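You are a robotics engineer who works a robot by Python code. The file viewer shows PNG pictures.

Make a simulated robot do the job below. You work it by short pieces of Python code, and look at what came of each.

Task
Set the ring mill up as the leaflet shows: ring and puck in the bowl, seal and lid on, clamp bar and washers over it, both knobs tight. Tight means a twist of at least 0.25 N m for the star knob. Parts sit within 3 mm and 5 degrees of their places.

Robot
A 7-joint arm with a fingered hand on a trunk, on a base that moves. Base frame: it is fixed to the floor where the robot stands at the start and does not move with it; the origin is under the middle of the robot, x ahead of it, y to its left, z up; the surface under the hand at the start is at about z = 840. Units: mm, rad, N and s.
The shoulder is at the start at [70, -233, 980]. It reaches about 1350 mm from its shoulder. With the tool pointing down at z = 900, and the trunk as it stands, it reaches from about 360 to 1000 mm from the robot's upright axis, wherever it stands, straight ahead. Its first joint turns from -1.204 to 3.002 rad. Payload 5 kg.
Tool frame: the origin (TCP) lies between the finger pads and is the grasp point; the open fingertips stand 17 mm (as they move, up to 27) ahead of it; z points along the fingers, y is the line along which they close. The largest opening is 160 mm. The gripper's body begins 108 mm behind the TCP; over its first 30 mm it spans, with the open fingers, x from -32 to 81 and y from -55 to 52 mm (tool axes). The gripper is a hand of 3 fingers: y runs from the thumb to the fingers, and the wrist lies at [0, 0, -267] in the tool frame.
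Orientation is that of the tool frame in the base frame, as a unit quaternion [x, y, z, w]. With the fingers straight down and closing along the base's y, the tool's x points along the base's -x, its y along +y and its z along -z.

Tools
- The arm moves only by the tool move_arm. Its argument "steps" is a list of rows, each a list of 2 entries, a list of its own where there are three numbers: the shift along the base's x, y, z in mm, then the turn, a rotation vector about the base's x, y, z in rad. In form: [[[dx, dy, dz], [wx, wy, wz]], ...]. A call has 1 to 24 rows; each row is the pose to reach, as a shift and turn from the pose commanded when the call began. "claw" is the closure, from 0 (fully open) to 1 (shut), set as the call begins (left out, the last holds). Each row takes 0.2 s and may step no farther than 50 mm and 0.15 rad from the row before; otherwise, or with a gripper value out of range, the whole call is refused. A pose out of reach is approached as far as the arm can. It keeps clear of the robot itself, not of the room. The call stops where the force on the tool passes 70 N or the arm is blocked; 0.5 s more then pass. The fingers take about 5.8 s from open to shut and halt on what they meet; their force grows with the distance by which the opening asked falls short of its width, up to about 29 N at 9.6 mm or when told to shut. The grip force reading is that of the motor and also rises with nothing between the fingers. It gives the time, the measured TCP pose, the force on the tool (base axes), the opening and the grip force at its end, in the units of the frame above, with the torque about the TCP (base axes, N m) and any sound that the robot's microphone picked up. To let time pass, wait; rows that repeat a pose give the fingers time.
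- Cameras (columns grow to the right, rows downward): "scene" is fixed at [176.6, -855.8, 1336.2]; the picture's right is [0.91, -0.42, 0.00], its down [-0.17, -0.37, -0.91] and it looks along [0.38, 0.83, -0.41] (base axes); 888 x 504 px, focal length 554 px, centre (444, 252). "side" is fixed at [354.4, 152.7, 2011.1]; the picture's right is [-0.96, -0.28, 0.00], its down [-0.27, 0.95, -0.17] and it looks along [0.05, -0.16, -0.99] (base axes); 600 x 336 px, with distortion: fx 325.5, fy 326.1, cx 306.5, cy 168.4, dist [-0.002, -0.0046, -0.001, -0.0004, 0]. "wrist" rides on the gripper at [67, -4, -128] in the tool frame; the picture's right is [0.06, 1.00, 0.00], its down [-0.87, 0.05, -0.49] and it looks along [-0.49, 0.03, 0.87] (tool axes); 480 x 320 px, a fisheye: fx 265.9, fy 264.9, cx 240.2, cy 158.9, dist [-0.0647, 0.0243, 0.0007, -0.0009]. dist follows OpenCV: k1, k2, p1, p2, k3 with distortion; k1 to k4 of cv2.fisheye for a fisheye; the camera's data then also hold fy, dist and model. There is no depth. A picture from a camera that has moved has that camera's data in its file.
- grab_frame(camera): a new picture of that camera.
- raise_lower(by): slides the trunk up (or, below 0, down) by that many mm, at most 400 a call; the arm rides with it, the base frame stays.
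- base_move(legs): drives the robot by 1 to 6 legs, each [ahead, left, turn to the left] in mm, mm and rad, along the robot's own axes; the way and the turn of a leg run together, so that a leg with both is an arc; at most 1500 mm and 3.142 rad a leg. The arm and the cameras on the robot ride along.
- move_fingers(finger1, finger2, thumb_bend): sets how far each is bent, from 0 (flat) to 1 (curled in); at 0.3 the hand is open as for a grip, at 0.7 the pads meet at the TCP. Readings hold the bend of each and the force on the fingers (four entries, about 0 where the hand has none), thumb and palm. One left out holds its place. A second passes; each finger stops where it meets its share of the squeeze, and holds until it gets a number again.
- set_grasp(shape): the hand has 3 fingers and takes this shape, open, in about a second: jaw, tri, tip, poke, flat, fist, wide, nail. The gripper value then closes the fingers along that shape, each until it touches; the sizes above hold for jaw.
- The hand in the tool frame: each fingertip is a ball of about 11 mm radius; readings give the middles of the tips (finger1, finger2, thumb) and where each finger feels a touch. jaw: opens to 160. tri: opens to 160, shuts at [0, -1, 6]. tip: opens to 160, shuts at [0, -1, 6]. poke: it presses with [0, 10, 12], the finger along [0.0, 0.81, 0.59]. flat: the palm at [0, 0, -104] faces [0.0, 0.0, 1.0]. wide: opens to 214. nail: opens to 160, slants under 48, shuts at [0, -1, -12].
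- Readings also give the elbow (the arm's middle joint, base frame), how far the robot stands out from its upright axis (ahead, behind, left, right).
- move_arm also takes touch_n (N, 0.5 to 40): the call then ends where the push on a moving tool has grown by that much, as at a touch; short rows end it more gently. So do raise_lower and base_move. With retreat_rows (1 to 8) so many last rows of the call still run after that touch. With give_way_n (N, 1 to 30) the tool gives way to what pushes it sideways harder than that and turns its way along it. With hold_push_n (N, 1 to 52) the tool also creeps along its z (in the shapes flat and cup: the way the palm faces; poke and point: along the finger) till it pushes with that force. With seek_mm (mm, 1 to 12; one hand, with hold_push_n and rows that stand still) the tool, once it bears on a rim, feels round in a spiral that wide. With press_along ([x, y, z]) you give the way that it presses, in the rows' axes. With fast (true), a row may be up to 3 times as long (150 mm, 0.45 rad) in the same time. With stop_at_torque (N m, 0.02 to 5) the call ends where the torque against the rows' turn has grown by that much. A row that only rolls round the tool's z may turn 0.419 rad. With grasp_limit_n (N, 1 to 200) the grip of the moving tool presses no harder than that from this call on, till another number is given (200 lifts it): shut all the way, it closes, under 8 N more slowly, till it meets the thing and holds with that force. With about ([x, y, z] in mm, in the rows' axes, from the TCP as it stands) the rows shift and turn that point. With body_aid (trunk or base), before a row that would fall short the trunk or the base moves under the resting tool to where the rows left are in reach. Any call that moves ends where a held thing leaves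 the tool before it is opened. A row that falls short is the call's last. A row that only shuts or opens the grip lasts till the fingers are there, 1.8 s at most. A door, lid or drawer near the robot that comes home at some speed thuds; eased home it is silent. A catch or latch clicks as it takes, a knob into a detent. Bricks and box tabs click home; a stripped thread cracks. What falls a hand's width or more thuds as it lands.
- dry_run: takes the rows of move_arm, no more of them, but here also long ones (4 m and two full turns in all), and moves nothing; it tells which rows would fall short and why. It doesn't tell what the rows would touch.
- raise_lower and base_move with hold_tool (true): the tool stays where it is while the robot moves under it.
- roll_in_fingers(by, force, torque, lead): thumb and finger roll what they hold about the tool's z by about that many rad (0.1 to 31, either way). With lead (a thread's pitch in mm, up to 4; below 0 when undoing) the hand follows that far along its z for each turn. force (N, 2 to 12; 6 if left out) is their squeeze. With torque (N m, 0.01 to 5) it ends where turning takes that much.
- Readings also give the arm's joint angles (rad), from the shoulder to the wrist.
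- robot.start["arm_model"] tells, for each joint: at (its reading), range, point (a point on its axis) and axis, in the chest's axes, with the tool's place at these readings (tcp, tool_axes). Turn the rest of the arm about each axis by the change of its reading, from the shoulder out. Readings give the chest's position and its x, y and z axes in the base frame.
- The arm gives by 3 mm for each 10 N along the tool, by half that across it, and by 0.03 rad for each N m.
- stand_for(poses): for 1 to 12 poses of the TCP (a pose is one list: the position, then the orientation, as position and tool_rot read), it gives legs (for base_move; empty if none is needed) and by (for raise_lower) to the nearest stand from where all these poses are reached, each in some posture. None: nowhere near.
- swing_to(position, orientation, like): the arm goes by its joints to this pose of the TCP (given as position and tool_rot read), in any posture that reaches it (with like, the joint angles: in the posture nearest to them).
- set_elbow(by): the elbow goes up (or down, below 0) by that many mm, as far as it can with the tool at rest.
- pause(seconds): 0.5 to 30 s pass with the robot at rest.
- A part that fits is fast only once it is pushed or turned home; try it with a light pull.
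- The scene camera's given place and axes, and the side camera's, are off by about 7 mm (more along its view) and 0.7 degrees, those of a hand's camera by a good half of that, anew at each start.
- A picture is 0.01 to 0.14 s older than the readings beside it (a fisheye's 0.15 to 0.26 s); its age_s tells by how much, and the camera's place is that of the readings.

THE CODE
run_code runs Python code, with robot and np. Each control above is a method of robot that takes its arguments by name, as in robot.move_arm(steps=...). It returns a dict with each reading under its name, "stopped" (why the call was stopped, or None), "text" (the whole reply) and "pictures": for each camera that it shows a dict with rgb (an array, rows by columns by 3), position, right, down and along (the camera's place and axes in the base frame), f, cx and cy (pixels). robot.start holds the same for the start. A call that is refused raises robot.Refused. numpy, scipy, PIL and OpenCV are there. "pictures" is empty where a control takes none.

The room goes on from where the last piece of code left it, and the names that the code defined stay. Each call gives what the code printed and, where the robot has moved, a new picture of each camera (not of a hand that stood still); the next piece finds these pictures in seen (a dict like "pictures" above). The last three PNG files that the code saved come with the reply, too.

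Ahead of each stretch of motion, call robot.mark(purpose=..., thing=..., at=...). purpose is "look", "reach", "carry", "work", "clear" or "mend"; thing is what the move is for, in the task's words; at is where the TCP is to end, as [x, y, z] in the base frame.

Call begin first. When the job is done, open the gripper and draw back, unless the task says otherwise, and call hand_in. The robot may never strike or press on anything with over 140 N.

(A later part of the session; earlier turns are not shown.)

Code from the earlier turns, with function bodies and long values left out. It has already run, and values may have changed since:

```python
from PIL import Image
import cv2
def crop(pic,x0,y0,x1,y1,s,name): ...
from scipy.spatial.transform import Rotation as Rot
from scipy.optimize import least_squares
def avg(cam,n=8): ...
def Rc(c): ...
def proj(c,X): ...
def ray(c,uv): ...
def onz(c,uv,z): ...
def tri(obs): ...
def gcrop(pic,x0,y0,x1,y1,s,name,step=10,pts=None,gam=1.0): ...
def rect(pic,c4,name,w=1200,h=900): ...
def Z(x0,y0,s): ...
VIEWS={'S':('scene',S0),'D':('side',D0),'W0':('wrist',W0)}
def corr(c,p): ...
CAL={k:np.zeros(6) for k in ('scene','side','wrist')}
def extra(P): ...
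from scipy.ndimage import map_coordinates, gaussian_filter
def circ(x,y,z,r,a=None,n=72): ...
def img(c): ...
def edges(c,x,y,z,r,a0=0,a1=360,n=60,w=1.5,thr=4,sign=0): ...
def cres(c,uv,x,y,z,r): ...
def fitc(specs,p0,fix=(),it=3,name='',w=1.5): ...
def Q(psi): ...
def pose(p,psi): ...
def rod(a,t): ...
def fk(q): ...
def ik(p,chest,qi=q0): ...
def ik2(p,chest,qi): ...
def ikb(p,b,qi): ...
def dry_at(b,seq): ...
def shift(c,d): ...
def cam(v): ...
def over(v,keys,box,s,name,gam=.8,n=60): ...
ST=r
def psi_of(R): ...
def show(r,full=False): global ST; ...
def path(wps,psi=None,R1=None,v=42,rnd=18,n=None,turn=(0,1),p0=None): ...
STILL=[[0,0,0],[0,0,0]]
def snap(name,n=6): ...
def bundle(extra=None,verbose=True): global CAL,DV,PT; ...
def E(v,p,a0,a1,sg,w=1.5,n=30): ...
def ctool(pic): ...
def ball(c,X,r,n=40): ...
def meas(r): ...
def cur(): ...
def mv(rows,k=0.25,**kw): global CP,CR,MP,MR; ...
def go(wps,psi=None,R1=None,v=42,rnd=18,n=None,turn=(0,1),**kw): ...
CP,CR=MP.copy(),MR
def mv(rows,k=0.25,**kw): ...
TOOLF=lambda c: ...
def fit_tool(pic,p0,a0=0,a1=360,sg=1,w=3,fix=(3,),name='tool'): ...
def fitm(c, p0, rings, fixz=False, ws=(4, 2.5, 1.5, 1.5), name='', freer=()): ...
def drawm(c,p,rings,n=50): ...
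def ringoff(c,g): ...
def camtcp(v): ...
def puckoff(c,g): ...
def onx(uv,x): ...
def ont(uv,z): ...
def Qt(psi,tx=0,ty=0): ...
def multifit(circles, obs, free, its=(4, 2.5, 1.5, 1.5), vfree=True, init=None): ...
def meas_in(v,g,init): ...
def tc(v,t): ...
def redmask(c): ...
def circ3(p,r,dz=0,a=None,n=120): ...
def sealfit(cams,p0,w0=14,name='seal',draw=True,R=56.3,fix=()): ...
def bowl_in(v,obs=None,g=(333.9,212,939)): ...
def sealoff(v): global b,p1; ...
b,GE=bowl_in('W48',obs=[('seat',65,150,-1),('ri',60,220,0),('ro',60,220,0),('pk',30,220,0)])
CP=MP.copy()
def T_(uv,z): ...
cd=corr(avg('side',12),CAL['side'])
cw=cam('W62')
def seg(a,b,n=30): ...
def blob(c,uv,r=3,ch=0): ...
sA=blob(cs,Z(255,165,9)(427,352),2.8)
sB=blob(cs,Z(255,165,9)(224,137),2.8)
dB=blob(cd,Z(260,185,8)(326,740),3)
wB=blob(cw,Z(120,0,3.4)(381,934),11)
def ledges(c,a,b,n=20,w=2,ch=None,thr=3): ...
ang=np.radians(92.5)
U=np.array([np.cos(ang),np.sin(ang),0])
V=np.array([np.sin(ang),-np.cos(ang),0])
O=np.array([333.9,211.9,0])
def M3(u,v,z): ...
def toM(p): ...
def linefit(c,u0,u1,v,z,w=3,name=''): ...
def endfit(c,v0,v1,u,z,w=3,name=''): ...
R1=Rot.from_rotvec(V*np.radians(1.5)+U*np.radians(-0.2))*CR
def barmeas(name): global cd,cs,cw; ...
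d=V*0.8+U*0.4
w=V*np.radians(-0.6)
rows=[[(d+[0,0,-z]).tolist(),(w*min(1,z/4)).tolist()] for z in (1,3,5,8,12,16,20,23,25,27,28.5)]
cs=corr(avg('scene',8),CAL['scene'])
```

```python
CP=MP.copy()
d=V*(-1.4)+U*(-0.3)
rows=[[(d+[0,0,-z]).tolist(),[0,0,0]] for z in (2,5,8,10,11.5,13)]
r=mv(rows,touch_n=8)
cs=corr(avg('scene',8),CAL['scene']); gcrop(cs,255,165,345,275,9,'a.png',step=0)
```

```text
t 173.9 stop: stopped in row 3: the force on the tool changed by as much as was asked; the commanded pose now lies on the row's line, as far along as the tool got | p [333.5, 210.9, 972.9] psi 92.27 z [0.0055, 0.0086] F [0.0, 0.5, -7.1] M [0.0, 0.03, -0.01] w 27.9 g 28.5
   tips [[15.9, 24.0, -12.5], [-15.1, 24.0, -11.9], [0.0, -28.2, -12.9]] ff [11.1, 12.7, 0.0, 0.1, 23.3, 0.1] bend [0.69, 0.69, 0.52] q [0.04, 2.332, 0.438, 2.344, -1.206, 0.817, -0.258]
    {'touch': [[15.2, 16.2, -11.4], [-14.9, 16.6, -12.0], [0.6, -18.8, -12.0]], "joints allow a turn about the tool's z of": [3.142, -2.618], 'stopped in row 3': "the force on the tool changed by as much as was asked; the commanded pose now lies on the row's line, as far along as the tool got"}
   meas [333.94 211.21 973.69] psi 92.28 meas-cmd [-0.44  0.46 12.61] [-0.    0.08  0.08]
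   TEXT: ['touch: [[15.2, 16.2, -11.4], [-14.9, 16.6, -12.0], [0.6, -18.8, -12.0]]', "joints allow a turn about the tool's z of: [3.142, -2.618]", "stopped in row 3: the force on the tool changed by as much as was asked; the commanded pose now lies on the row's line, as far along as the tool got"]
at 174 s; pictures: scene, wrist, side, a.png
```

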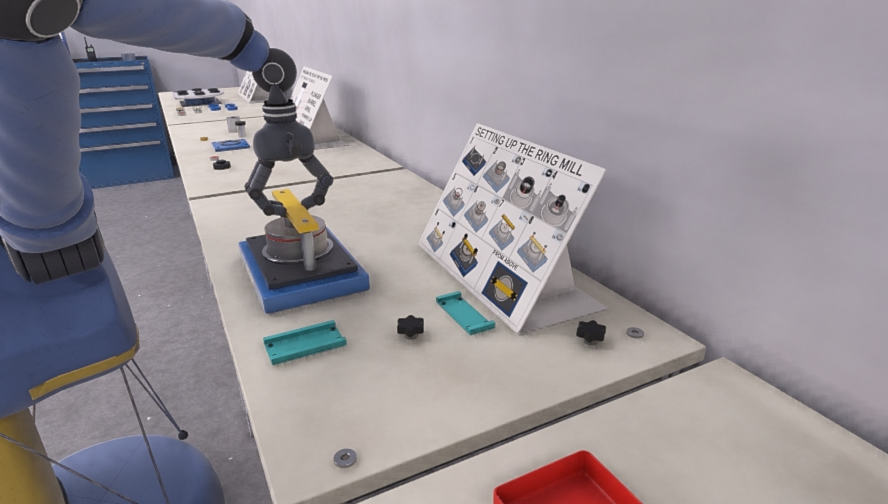

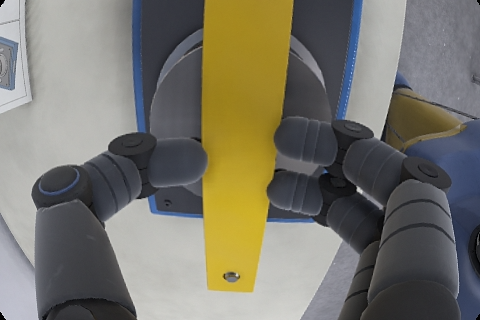

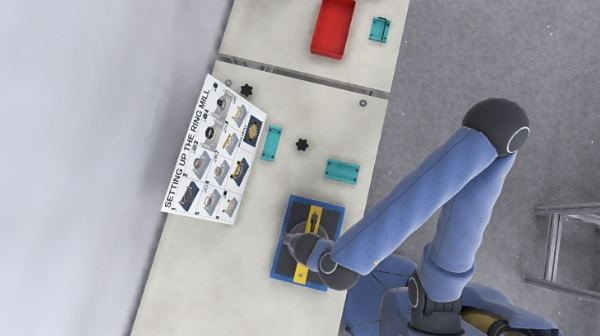

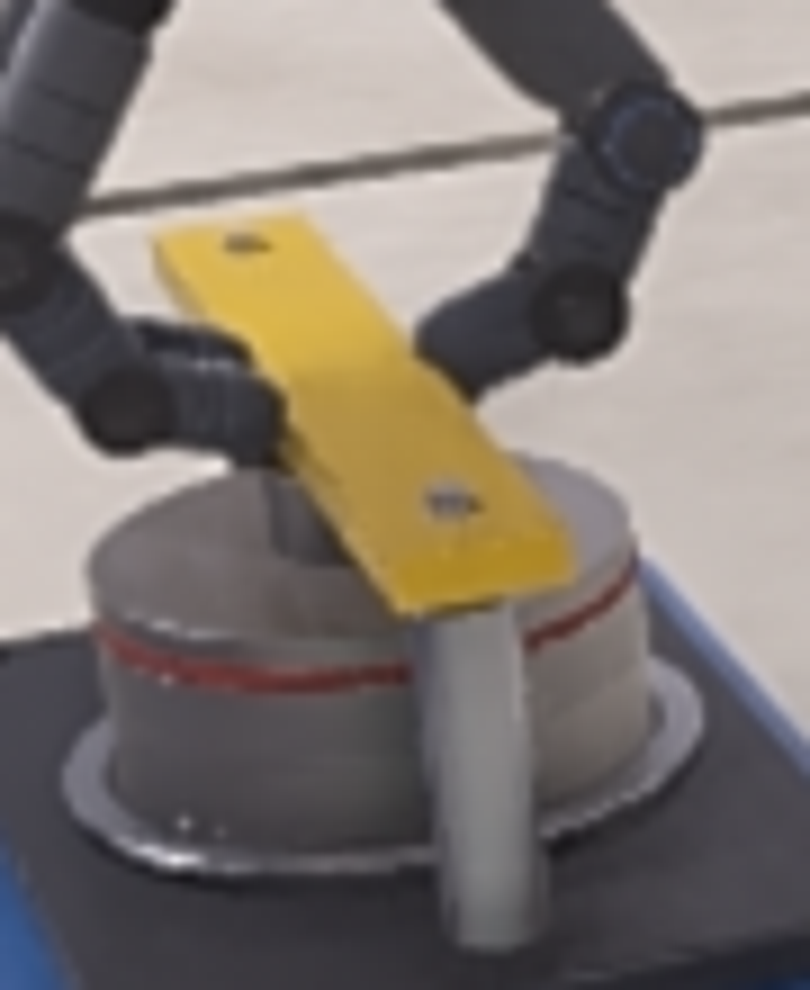

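```python
cand=[]
for v,(k,c_) in VIEWS.items():
    if k!='wrist': continue
    c=cam(v)
    for s in ('studR','studL'):
        X=PT[s]-[0,0,12]; d=X-c['position']; 
        if d@np.array(c['along'])<0: continue
        p=proj(c,X[None])[0]
        if 15<p[0]<465 and 15<p[1]<305: cand.append((np.linalg.norm(d),v,s,p,np.degrees(np.arccos(-d[2]/np.linalg.norm(d)))))
cand.sort(key=lambda t:t[0])
tiles=[]
for D,v,s,p,a in cand:
    if v in('W62','W63'): continue
    if len(tiles)>=20: break
    h=int(30*266/D); im=gcrop(cam(v),int(p[0])-h,int(p[1])-h,int(p[0])+h,int(p[1])+h,240/(2*h),None,step=0,gam=.8)
    im=cv2.resize(im,(240,240)); cv2.putText(im,'%s %s %d'%(v,s[-1],a),(3,14),0,.5,(255,0,0),1); tiles.append(im)
while len(tiles)%5: tiles.append(tiles[0]*0)
Image.fromarray(np.vstack([np.hstack(tiles[i:i+5]) for i in range(0,len(tiles),5)])).save('a.png')
```

```text
at 174 s; pictures: a.png
```

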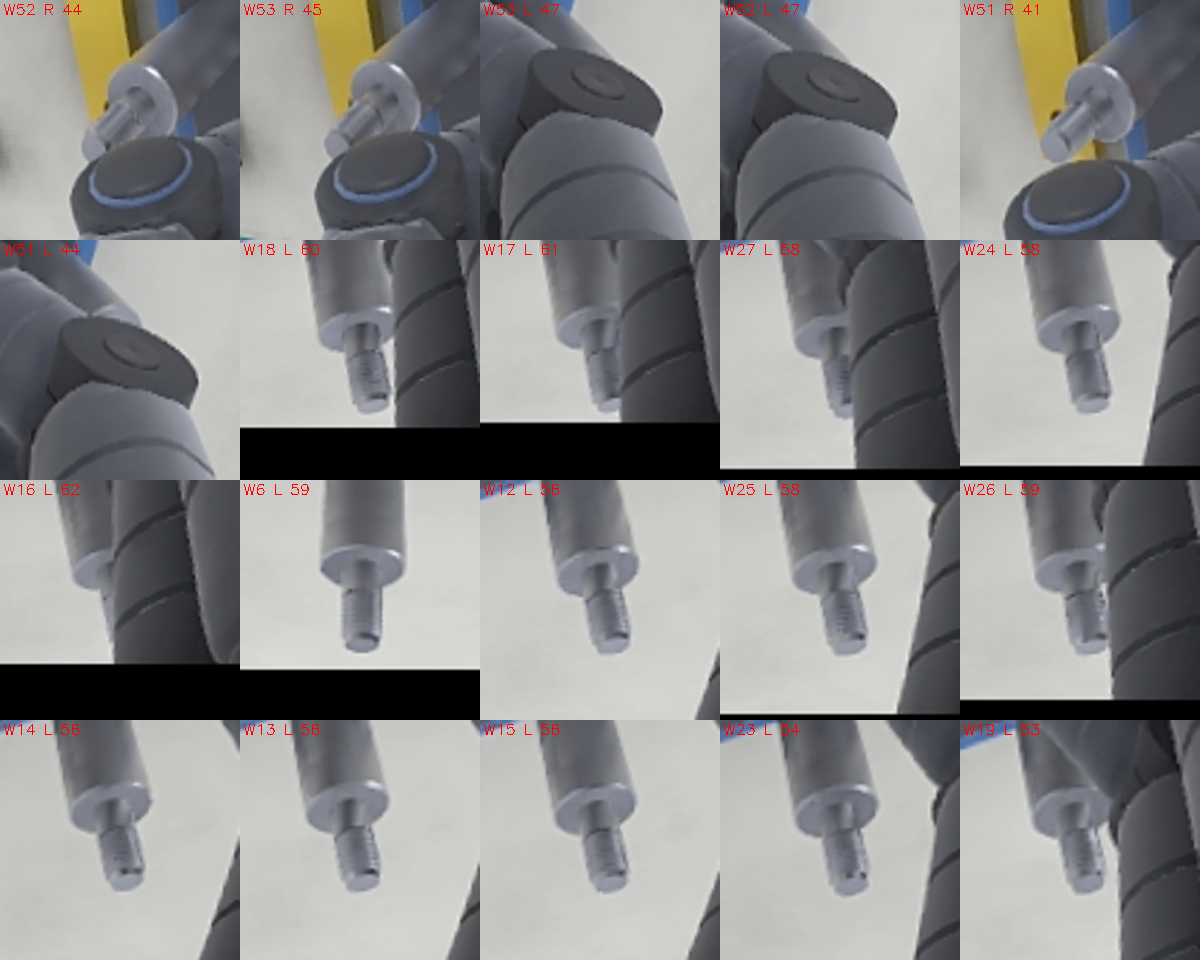

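```python
cw=snap('W64',10); cs=corr(avg('scene',12),CAL['scene']); cd=corr(avg('side',12),CAL['side'])
zt=986.5
for v in (18,-18):
    linefit(cw,-70,-28,v,zt,6,'w bar near'); linefit(cw,45,112,v,zt,4,'w bar far')
for v in (83,-83): linefit(cw,-80,30,v,889,2,'w plate')
endfit(cd,-13,13,-118,zt,2,'d endA'); endfit(cd,-13,13,118,zt,2,'d endB'); endfit(cw,-13,13,118,zt,3,'w endB');endfit(cw,42,78,123,889,1.5,'w plB')
for v in (18,-18):
    linefit(cd,-112,-45,v,zt,2,'d bar A'); linefit(cd,88,113,v,zt,2,'d bar B')
a=gcrop(cw,201,252,261,298,12,None,step=0); b=gcrop(cs,295,213,315,228,36,None,step=0)
Image.fromarray(np.vstack([a,b])).save('a.png')
gcrop(cd,285,200,330,295,10,'b.png',step=0)
```

```text
w bar near n 30 v at u0 19.20 u1 19.13 slope deg -0.10 res 0.03
w bar far n 30 v at u0 19.29 u1 19.54 slope deg 0.22 res 0.09
w bar near n 30 v at u0 -16.99 u1 -17.03 slope deg -0.05 res 0.07
w bar far n 30 v at u0 -16.83 u1 -16.88 slope deg -0.04 res 0.08
w plate n 2 v at u0 77.14 u1 81.61 slope deg 2.33 res 0.00
w plate n 23 v at u0 -83.11 u1 -82.73 slope deg 0.20 res 0.44
d endA n 15 u -118.62 sd 0.49
d endB n 15 u 117.71 sd 0.42
w endB n 15 u 121.19 sd 0.25
Traceback (most recent call last):
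  File "code104", line 6, in <module>
    endfit(cd,-13,13,-118,zt,2,'d endA'); endfit(cd,-13,13,118,zt,2,'d endB'); endfit(cw,-13,13,118,zt,3,'w endB');endfit(cw,42,78,123,889,1.5,'w plB')
                                                                                                                   ~~~~~~^^^^^^^^^^^^^^^^^^^^^^^^^^^^^^
  File "code99", line 35, in endfit
    e=ledges(c,M3(u,v0,z),M3(u,v1,z),15,w); q=toM(np.array([np.ravel(onz(c,p,z)) for p in e])); print(name,'n',len(e),'u %.2f sd %.2f'%(np.median(q[:,0]),q[:,0].std()))
                                              ~~~^^^^^^^^^^^^^^^^^^^^^^^^^^^^^^^^^^^^^^^^^^^^^
  File "code99", line 29, in toM
    def toM(p): p=np.atleast_2d(p)-O; return np.c_[p@U,p@V,p[:,2]]
                  ~~~~~~~~~~~~~~~~^~
ValueError: operands could not be broadcast together with shapes (1,0) (3,)
at 174 s; pictures: none, as the robot has not moved
```

```python
for v in (83,-83): linefit(cw,-70,30,v,889,4,'w plate')
endfit(cw,42,78,123,889,3,'w plB')
for v in (18,-18):
    linefit(cd,-112,-45,v,zt,2,'d bar A'); linefit(cd,88,113,v,zt,2,'d bar B')
print(camtcp('W64')[0],camtcp('W63')[0])
a=gcrop(cw,201,252,261,298,12,None,step=0); b=gcrop(cs,295,213,315,228,36,None,step=0)
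Image.fromarray(np.vstack([a,b])).save('a.png')
gcrop(cd,285,200,330,295,10,'b.png',step=0)
```

```text
w plate n 29 v at u0 85.74 u1 81.59 slope deg -2.38 res 0.96
w plate n 27 v at u0 -82.79 u1 -82.10 slope deg 0.40 res 0.27
w plB n 15 u 125.72 sd 0.31
d bar A n 30 v at u0 18.38 u1 18.78 slope deg 0.34 res 0.35
d bar B n 30 v at u0 19.12 u1 18.60 slope deg -1.17 res 0.34
d bar A n 30 v at u0 -18.16 u1 -18.28 slope deg -0.10 res 0.40
d bar B n 30 v at u0 -18.08 u1 -18.62 slope deg -1.25 res 0.36
[334.39 211.52 974.47] [332.22 210.15 990.64]
at 174 s; pictures: a.png, b.png
```

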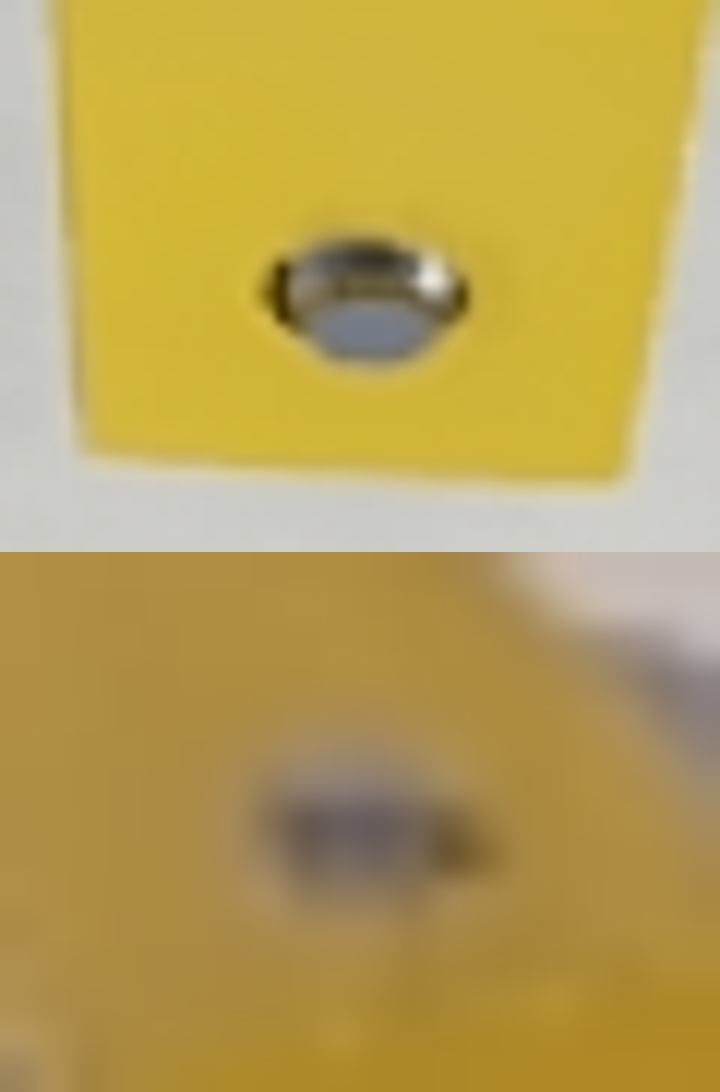

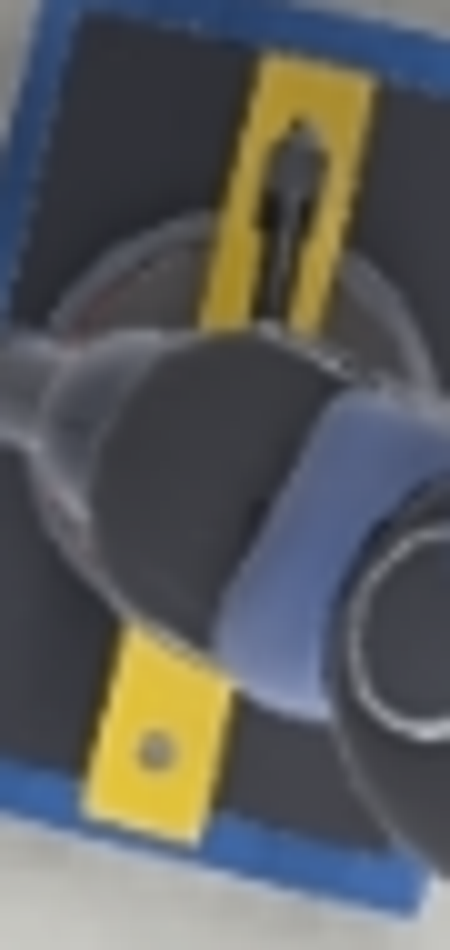

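```python
CP=MP.copy()
d=V*(-0.7)+U*(0.3); w=[0,0,-0.005]
rows=[[(d+[0,0,-z]).tolist(),w] for z in (0,1.5,3,5,7,9,10.5,12)]
r=mv(rows,touch_n=9)
cs=corr(avg('scene',10),CAL['scene']); gcrop(cs,255,165,345,275,9,'b.png',step=0)
cw=snap('W65',8)
a=gcrop(cw,201,252,261,298,12,None,step=0); b=gcrop(cs,295,213,315,228,36,None,step=0)
Image.fromarray(np.vstack([a,b])).save('a.png')
```

```text
t 175.7 stop: None | p [333.1, 211.7, 965.1] psi 91.78 z [0.0013, 0.0099] F [2.1, -3.1, 0.5] M [0.0, 0.04, 0.03] w 28.2 g 29.2
   tips [[15.9, 24.0, -12.5], [-15.1, 24.0, -11.9], [0.0, -28.1, -14.1]] ff [12.0, 12.9, 0.0, 0.0, 26.0, 0.1] bend [0.69, 0.69, 0.52] q [0.033, 2.325, 0.436, 2.356, -1.197, 0.801, -0.237]
    {'touch': [[15.5, 15.6, -11.6], [-15.6, 18.1, -11.4], [0.3, -20.1, -13.6]], "joints allow a turn about the tool's z of": [3.142, -2.793]}
   meas [332.8  211.78 964.47] psi 91.83 meas-cmd [-0.43  0.31  2.78] [ 0.02  0.16 -0.16]
at 176 s; pictures: scene, wrist, side, b.png, a.png
```

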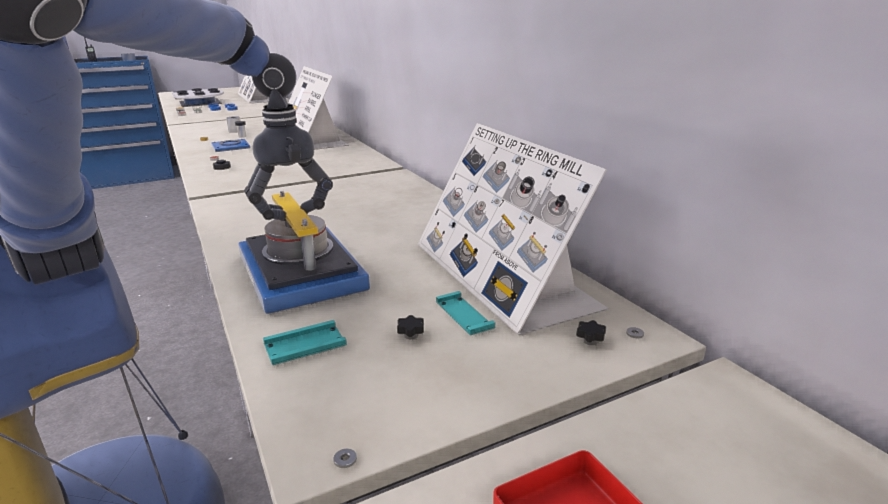

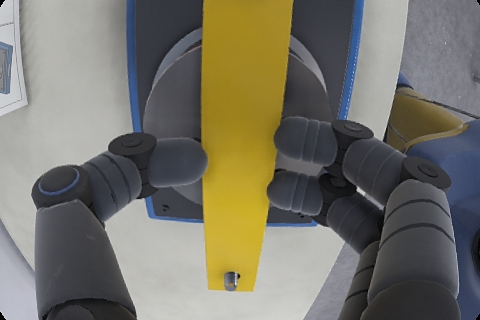

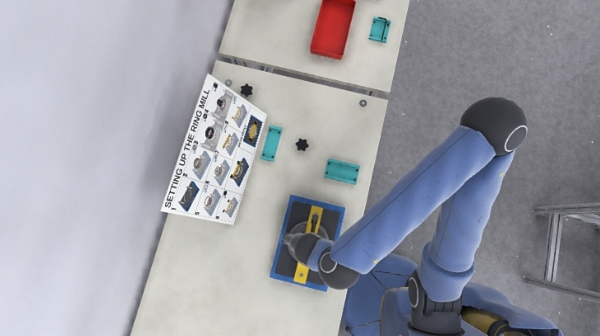

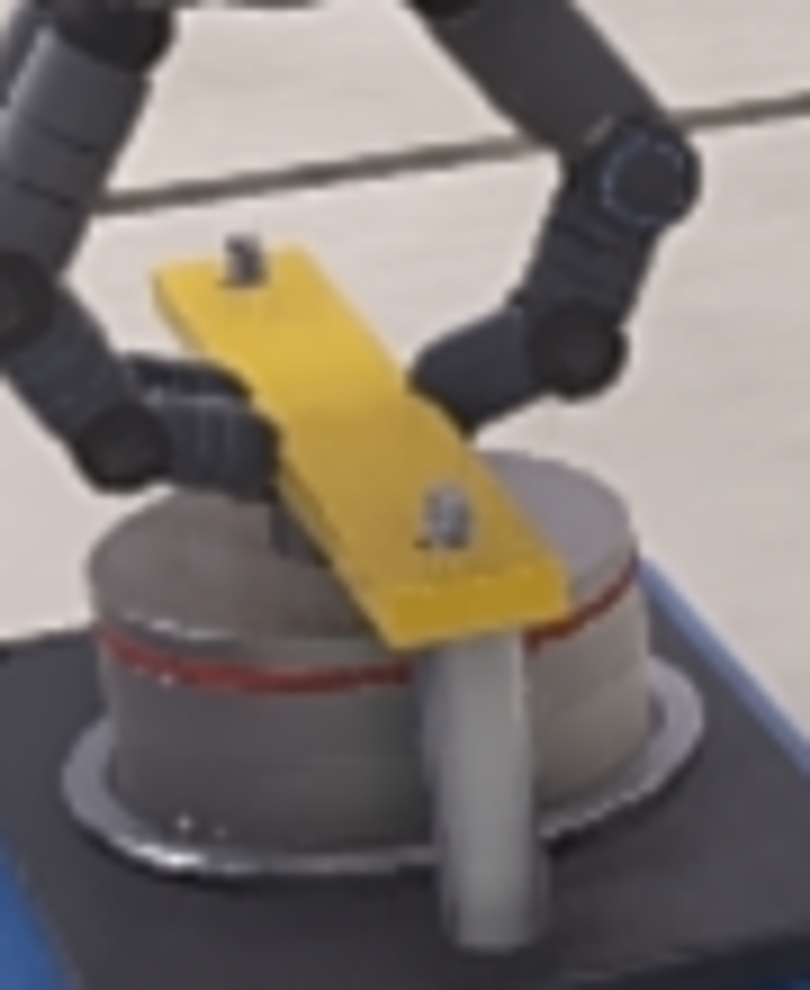

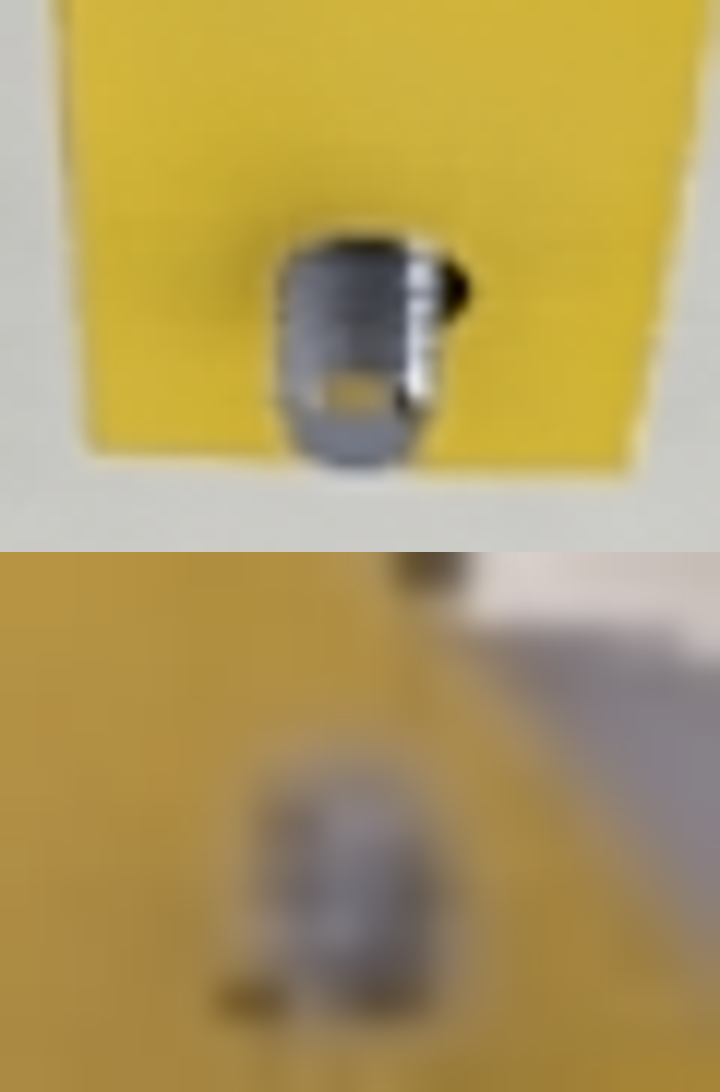

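```python
robot.mark(purpose='clear',thing='clamp bar',at=[333,200,1020])
CP=MP.copy()
r=mv([[[0.3,0,1.0],[0,0,0]]]*5,claw=1-46/160)
print(r['width'])
rows=path([[333,205,1025],[320,60,1025],[277,-300,920],[277,-332,890],[277,-332,868]],psi=92,v=45)
print(len(rows)); print(robot.dry_run(steps=rows)['text'])
```

```text
t 176.8 stop: None | p [332.4, 211.6, 964.2] psi 91.78 z [0.0013, 0.0099] F [-0.2, 0.3, 0.5] M [0.0, 0.01, -0.01] w 47.6 g 0.0
   tips [[15.4, 32.4, -12.3], [-15.0, 33.7, -11.6], [-0.6, -36.0, -13.9]] ff [0.0, 0.0, 0.1, 0.1, 0.0, 0.0] bend [0.63, 0.63, 0.46] q [0.03, 2.325, 0.435, 2.356, -1.196, 0.799, -0.236]
    {'mean force': [-0.47, -0.67, 1.16], "joints allow a turn about the tool's z of": [3.142, -2.793]}
   meas [332.48 212.16 963.5 ] psi 91.79 meas-cmd [-0.62  0.37 -1.96] [ 0.05  0.11 -0.16]
47.6
17
every row is in reach
fingertips at the last pose, as now bent (base frame): [[244.0, -349.0, 878.0], [243.0, -319.0, 878.0], [312.0, -332.0, 880.0]]
at 177 s; pictures: scene, wrist, side
```

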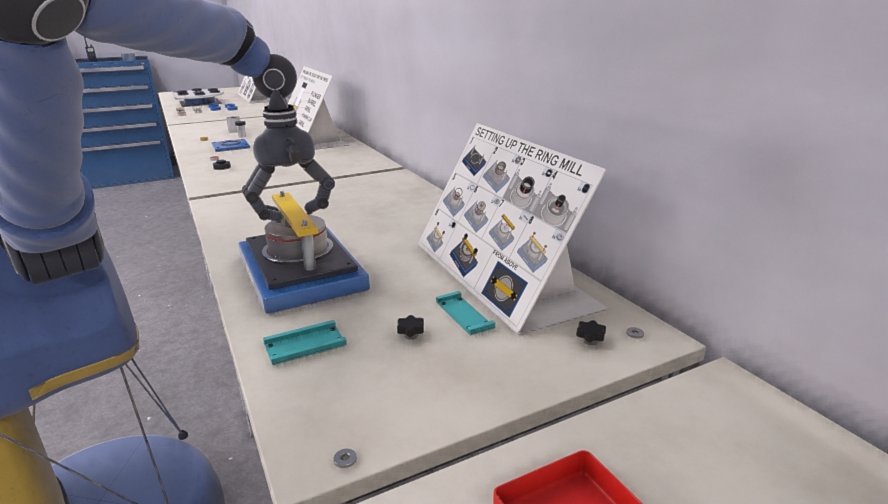

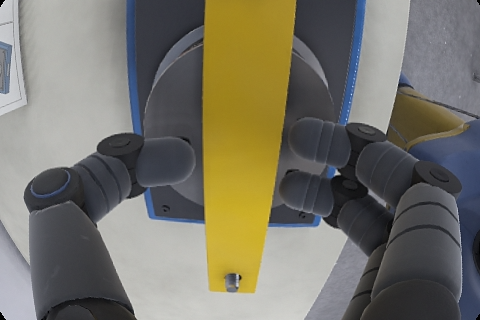

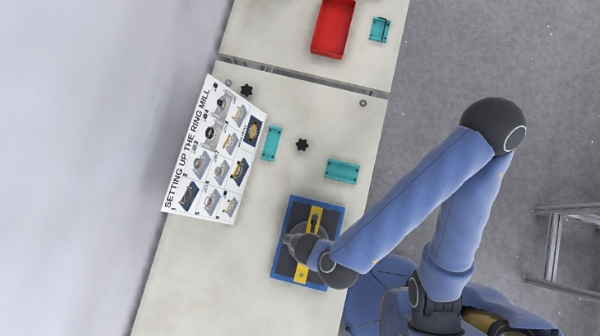

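```python
robot.mark(purpose='reach',thing='washer',at=[277,-332,839])
r=go([[333,209,1025],[320,60,1020],[277,-310,915],[276,-332,885],[276,-332,860]],psi=92,v=45)
cw=snap('W66',8); cs=corr(avg('scene',10),CAL['scene'])
gcrop(cw,160,70,320,220,6,'c.png',step=0,pts=proj(cw,np.vstack([circ(277,-332,844.5,14),circ(277,-332,844.5,5)])))
gcrop(cs,270,380,420,490,6,'a.png',step=0)
```

```text
t 180.6 stop: None | p [274.7, -332.4, 855.0] psi 91.94 z [0.0014, 0.0014] F [-0.6, 1.1, 0.9] M [-0.01, -0.02, -0.02] w 47.4 g 0.0
   tips [[15.4, 32.4, -12.3], [-15.0, 33.7, -11.6], [-0.6, -36.0, -13.9]] ff [0.0, 0.1, 0.0, 0.1, 0.0, 0.0] bend [0.63, 0.63, 0.46] q [0.565, 2.342, -0.883, 1.84, -1.229, 0.56, -1.513]
    {"joints allow a turn about the tool's z of": [4.538, -1.571]}
   meas [ 275.15 -332.53  855.25] psi 91.96 meas-cmd [-0.85 -0.53 -4.75] [ 0.14 -0.15 -0.04]
at 181 s; pictures: scene, wrist, side, c.png, a.png
```

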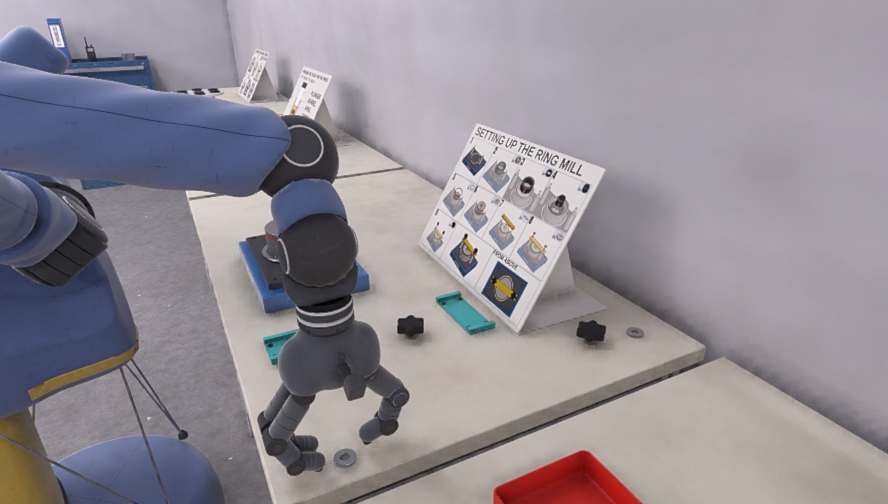

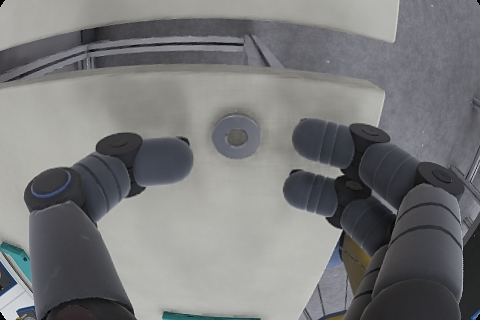

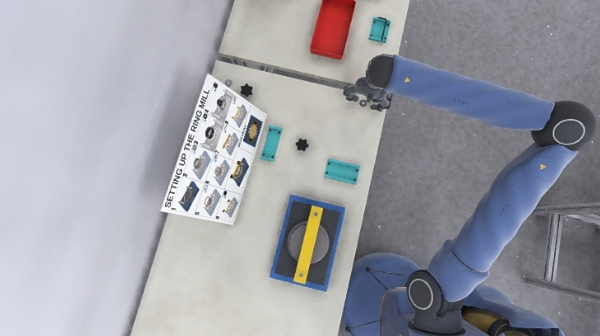

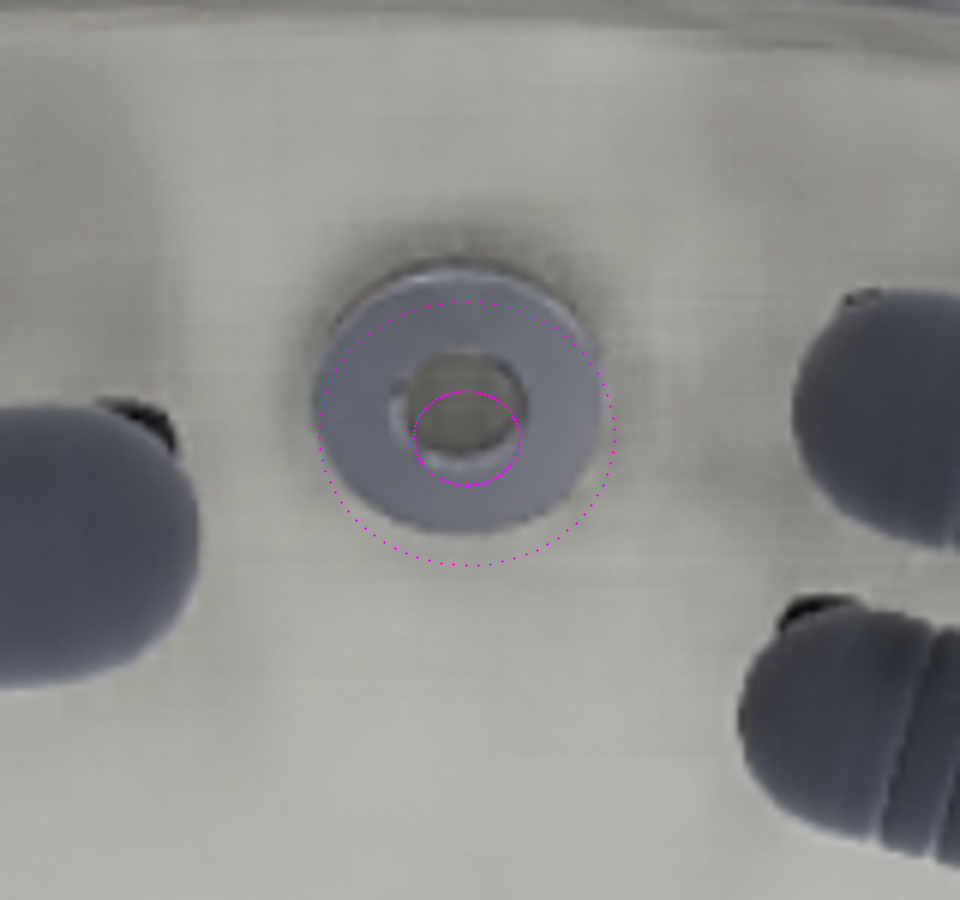

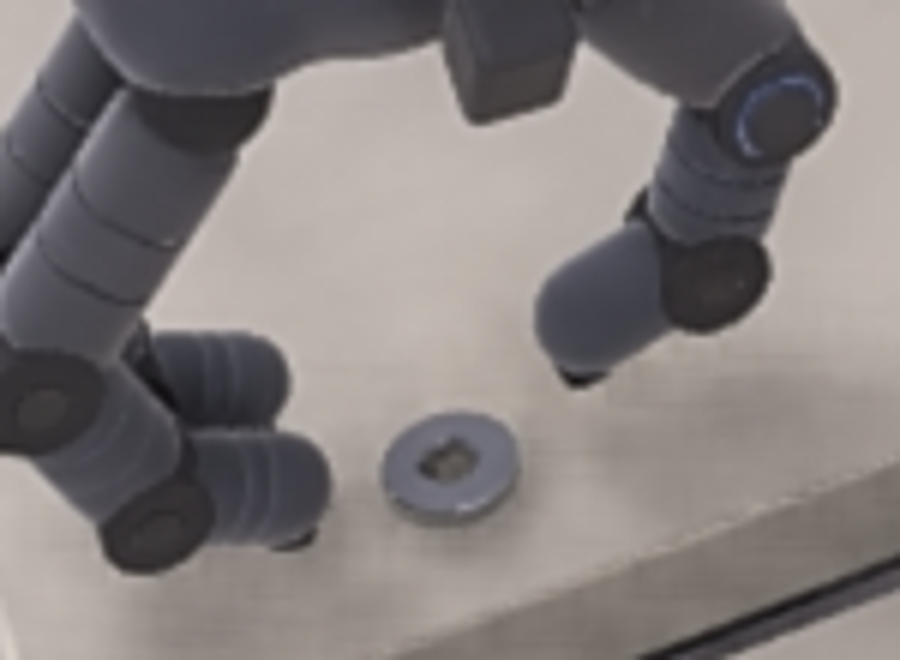

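```python
tc,tR=camtcp('W66'); print(tc,MP)
rg=[(0,14,0,360,0),(0,6.5,0,360,0)]
p0=np.ravel(onz(cw,Z(160,70,6)(458,402),844.5))
p=fitm(cw,p0,[(0,14,-20,200,1)],fixz=True,name='wrist',freer=(0,))
print('tool',tR.inv().apply(p[:3]-tc))
p2=fitm(cw,p0,[(0,14,-20,200,1)],fixz=False,name='wrist r14'); print('tool',tR.inv().apply(p2[:3]-tc))
ps=fitm(cs,[277,-332,844.5],[(0,14,-10,170,1),(-3.5,14,190,330,1)],fixz=True,name='scene',freer=(0,1),ws=(2,1.5,1.5))
tips=MP+MR.apply(np.array(ST['fingertips']))
def sph(c,X,r=11):
    d=X-c['position']; d/=np.linalg.norm(d); a=np.cross(d,[0,0,1.]); a/=np.linalg.norm(a); b=np.cross(d,a); t=np.linspace(0,6.28,40)[:,None]
    return proj(c,X+r*(a*np.cos(t)+b*np.sin(t)))
gcrop(cs,290,410,400,480,9,'a.png',step=0,pts=np.vstack([sph(cs,t) for t in tips]+[proj(cs,circ(*ps[:3],ps[3]))]))
tipsw=tc+tR.apply(np.array(ST['fingertips']))
gcrop(cw,140,90,340,230,5,'c.png',step=0,pts=np.vstack([sph(cw,t) for t in tipsw]+[proj(cw,circ(*p[:3],p[3])),proj(cw,circ(*p[:3],6.5))]))
```

```text
[ 275.6  -332.65  855.5 ] [ 275.15 -332.53  855.25]
wrist [ 278.07 -334.89  844.5    13.61] n [55] med 0.22
tool [ 2.36 -2.36 11.  ]
wrist r14 [ 278.   -333.06  840.65   14.  ] n [55] med 0.22
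tool [ 0.54 -2.33 14.86]
scene [ 276.66 -331.88  844.5    13.77   14.3 ] n [45, 32] med 0.10
at 181 s; pictures: a.png, c.png
```

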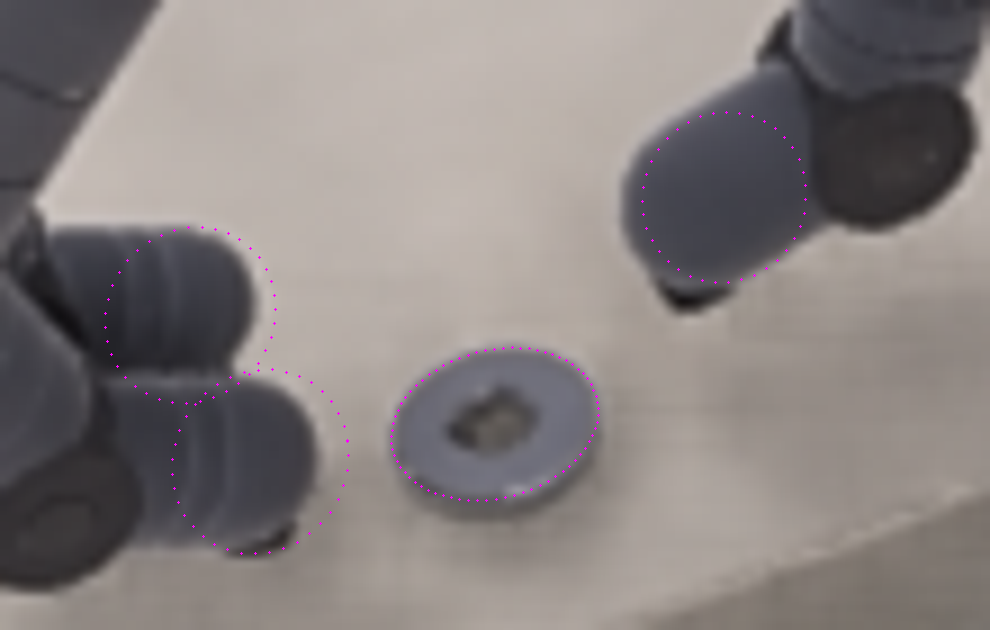

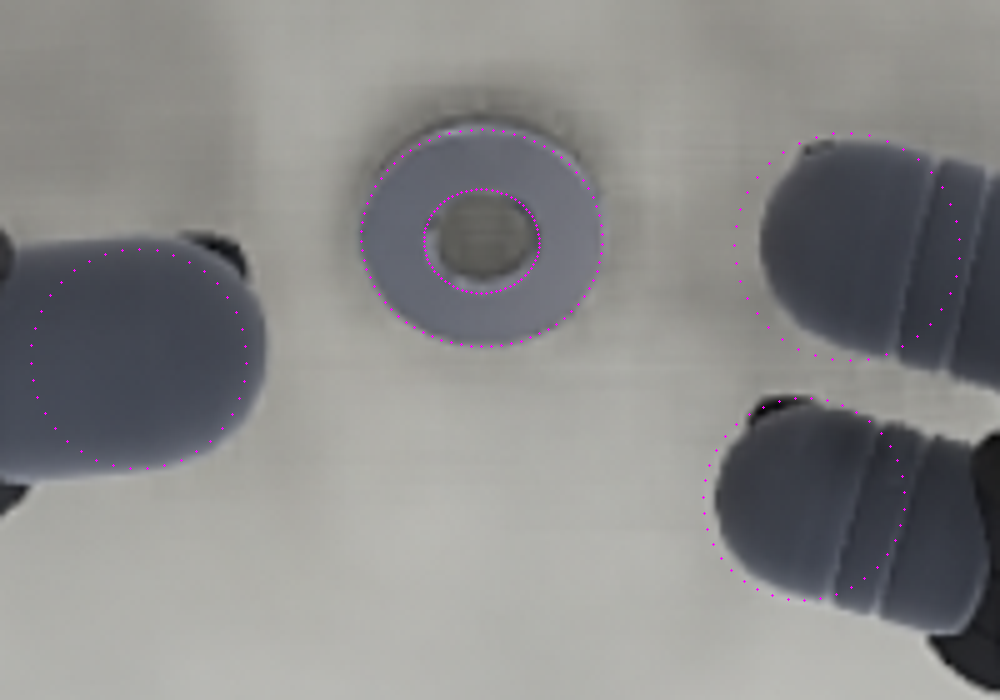

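```python
CP=MP.copy()
r=go([[MP[0]+3.3,MP[1]-1.2,841.8]],psi=92,n=3,claw=1-38/160)
r=mv([STILL]*4,hold_push_n=3)
cw=snap('W67',6); ct=ctool(cw)
p=fitm(ct,[0,0,-5.5],[(0,13.7,0,360,0)],fixz=True,name='tool',freer=(0,),ws=(6,3,1.5,1.5))
gcrop(cw,140,90,340,230,5,'c.png',step=0,pts=proj(ct,circ(*p[:3],p[3])))
cs=corr(avg('scene',8),CAL['scene']); gcrop(cs,290,420,400,490,9,'a.png',step=0)
```

```text
t 181.4 stop: None | p [279.4, -334.2, 844.2] psi 91.94 z [0.0, 0.0] F [-0.8, 0.0, -0.3] M [-0.01, -0.01, 0.0] w 38.0 g 0.0
   tips [[15.3, 30.0, -12.3], [-15.0, 29.9, -12.3], [-0.7, -30.8, -12.4]] ff [0.1, 0.0, 0.0, 0.0, 0.1, 0.0] bend [0.65, 0.65, 0.51] q [0.564, 2.328, -0.892, 1.841, -1.218, 0.545, -1.504]
    {"joints allow a turn about the tool's z of": [4.538, -1.571]}
   meas [ 278.65 -333.2   844.04] psi 91.91 meas-cmd [0.2  0.53 2.24] [ 0.04 -0.08 -0.09]
t 182.6 stop: None | p [279.0, -334.0, 839.0] psi 91.94 z [0.0028, 0.0] F [0.5, 0.5, 0.3] M [0.0, 0.02, -0.03] w 38.0 g 0.0
   tips [[15.3, 30.0, -12.3], [-15.0, 29.9, -12.3], [-0.7, -30.8, -12.4]] ff [0.1, 0.0, 0.1, 0.0, 0.0, 0.0] bend [0.65, 0.65, 0.51] q [0.567, 2.325, -0.899, 1.841, -1.213, 0.539, -1.503]
    {'mean force': [-0.03, -0.19, -0.17], "joints allow a turn about the tool's z of": [4.538, -1.571]}
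   meas [ 278.39 -333.71  839.21] psi 91.96 meas-cmd [-0.1  -0.12 -3.15] [ 0.09 -0.15 -0.02]
   TEXT: ['mean force: [-0.03, -0.19, -0.17]', "joints allow a turn about the tool's z of: [4.538, -1.571]"]
tool [ 1.34  1.33 -5.5  13.77] n [85] med 0.26
at 183 s; pictures: scene, wrist, side, c.png, a.png
```

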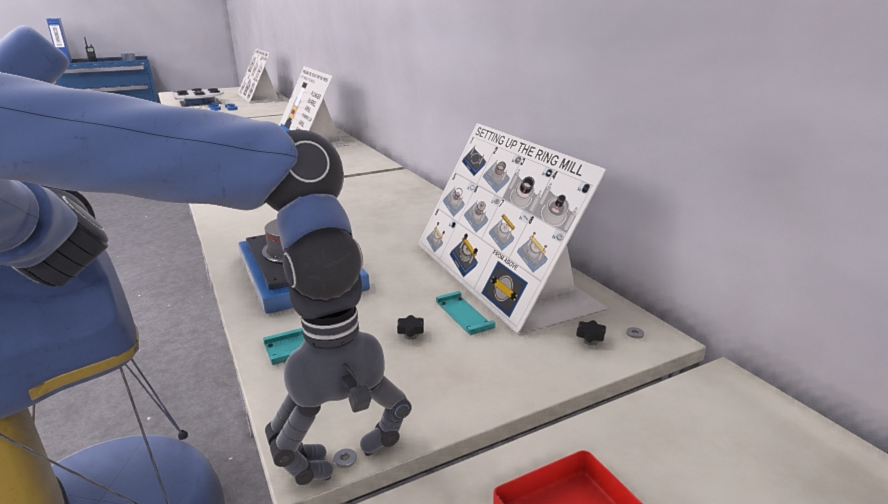

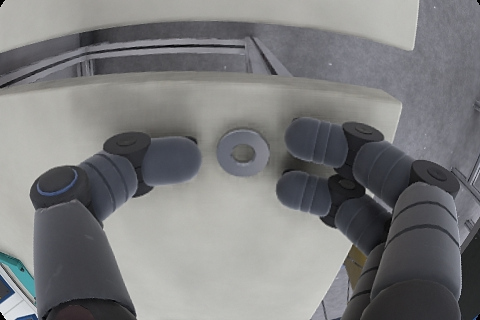

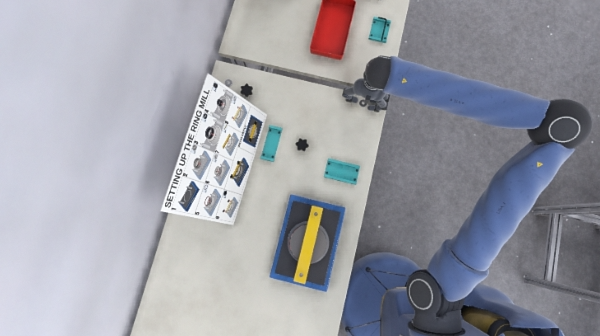

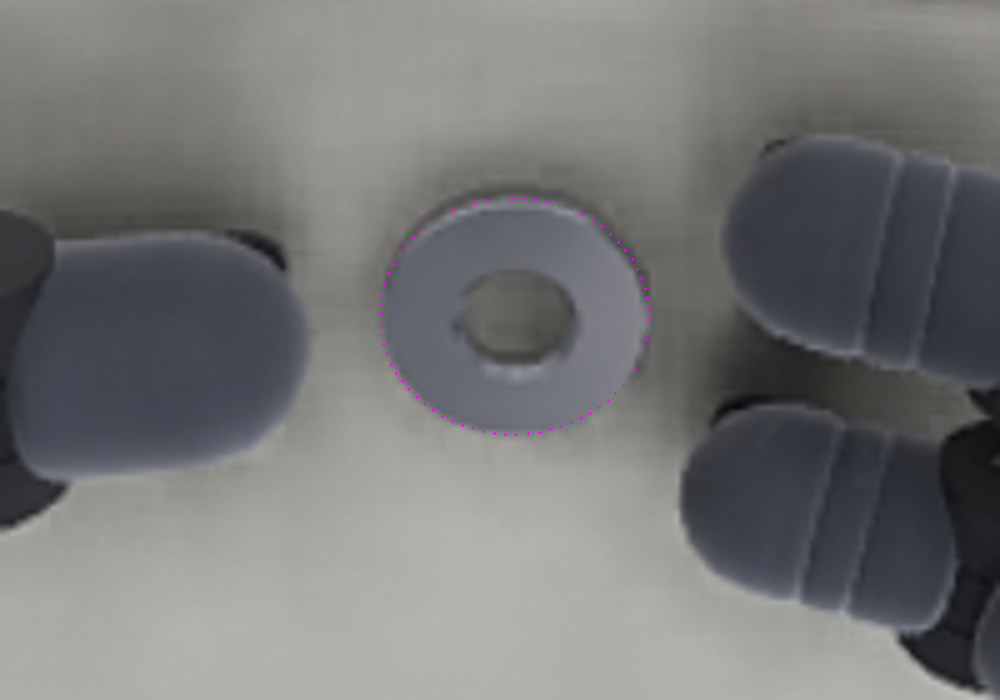

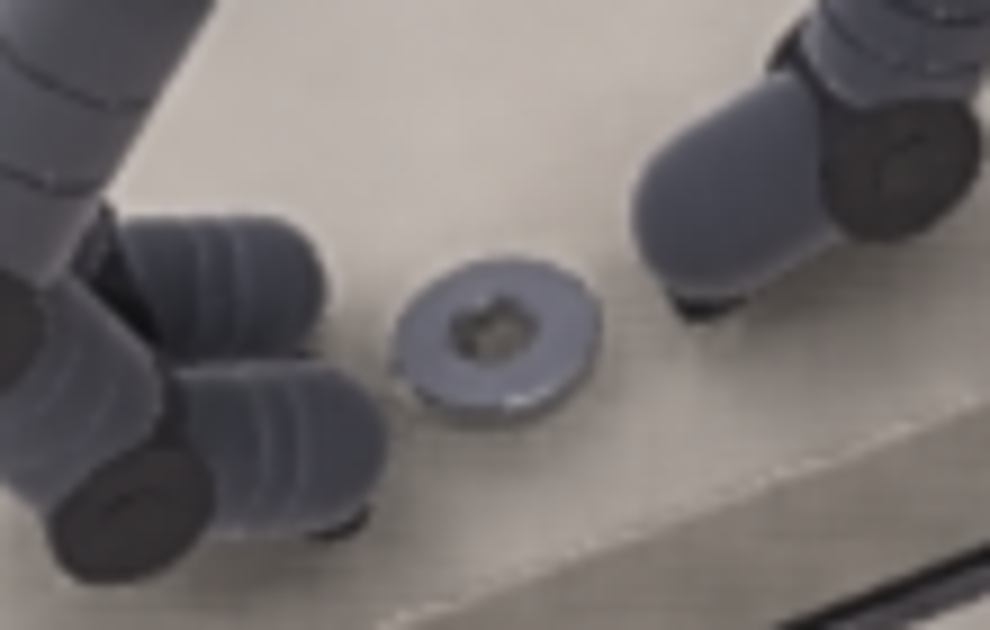

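```python
r=mv([[[0,-0.7,0],[0,0,0]]]*3,hold_push_n=3)
r=mv([STILL]*6,hold_push_n=3,claw=1,grasp_limit_n=5)
cw=snap('W68',6); ct=ctool(cw)
gcrop(cw,140,90,340,230,5,'c.png',step=0)
cs=corr(avg('scene',8),CAL['scene']); gcrop(cs,290,420,400,490,9,'a.png',step=0)
```

```text
t 183.5 stop: None | p [279.1, -333.7, 839.5] psi 91.94 z [0.0028, 0.0] F [-0.9, 0.1, 3.3] M [-0.01, 0.04, -0.02] w 38.3 g 0.0
   tips [[15.3, 30.0, -12.3], [-14.9, 28.6, -11.9], [-0.7, -30.8, -12.4]] ff [1.3, 1.8, 0.0, 0.0, 0.2, 0.0] bend [0.65, 0.65, 0.51] q [0.567, 2.323, -0.899, 1.84, -1.213, 0.538, -1.503]
    {'mean force': [-0.32, -0.15, 2.42], 'touch': [[15.8, 23.2, -0.9], [-14.5, 23.0, -0.6], None], "joints allow a turn about the tool's z of": [4.538, -1.571]}
   meas [ 278.67 -333.8   839.19] psi 91.95 meas-cmd [0.35 0.69 0.07] [-0.02 -0.01 -0.01]
   TEXT: ['mean force: [-0.32, -0.15, 2.42]', 'touch: [[15.8, 23.2, -0.9], [-14.5, 23.0, -0.6], -]', "joints allow a turn about the tool's z of: [4.538, -1.571]"]
t 186.2 stop: None | p [278.9, -333.4, 839.2] psi 91.94 z [0.0028, 0.0] F [-1.6, -0.2, 3.1] M [0.02, 0.0, 0.03] w 16.0 g 5.1
   tips [[14.7, 17.4, -12.3], [-14.8, 17.6, -11.8], [0.4, -21.8, -13.4]] ff [2.5, 4.4, 0.1, 0.1, 4.8, 0.0] bend [0.72, 0.72, 0.56] q [0.567, 2.323, -0.899, 1.841, -1.211, 0.538, -1.503]
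    {'mean force': [0.17, -0.22, 2.44], 'touch': [[9.7, 9.6, -2.1], [-9.5, 12.1, -2.1], [1.4, -12.9, -4.0]], "joints allow a turn about the tool's z of": [4.538, -1.571]}
   meas [ 278.7  -333.26  839.66] psi 91.97 meas-cmd [-0.11  0.55  1.46] [ 0.02 -0.05  0.02]
   TEXT: ['mean force: [0.17, -0.22, 2.44]', 'touch: [[9.7, 9.6, -2.1], [-9.5, 12.1, -2.1], [1.4, -12.9, -4.0]]', "joints allow a turn about the tool's z of: [4.538, -1.571]"]
at 186 s; pictures: scene, wrist, side, c.png, a.png
```

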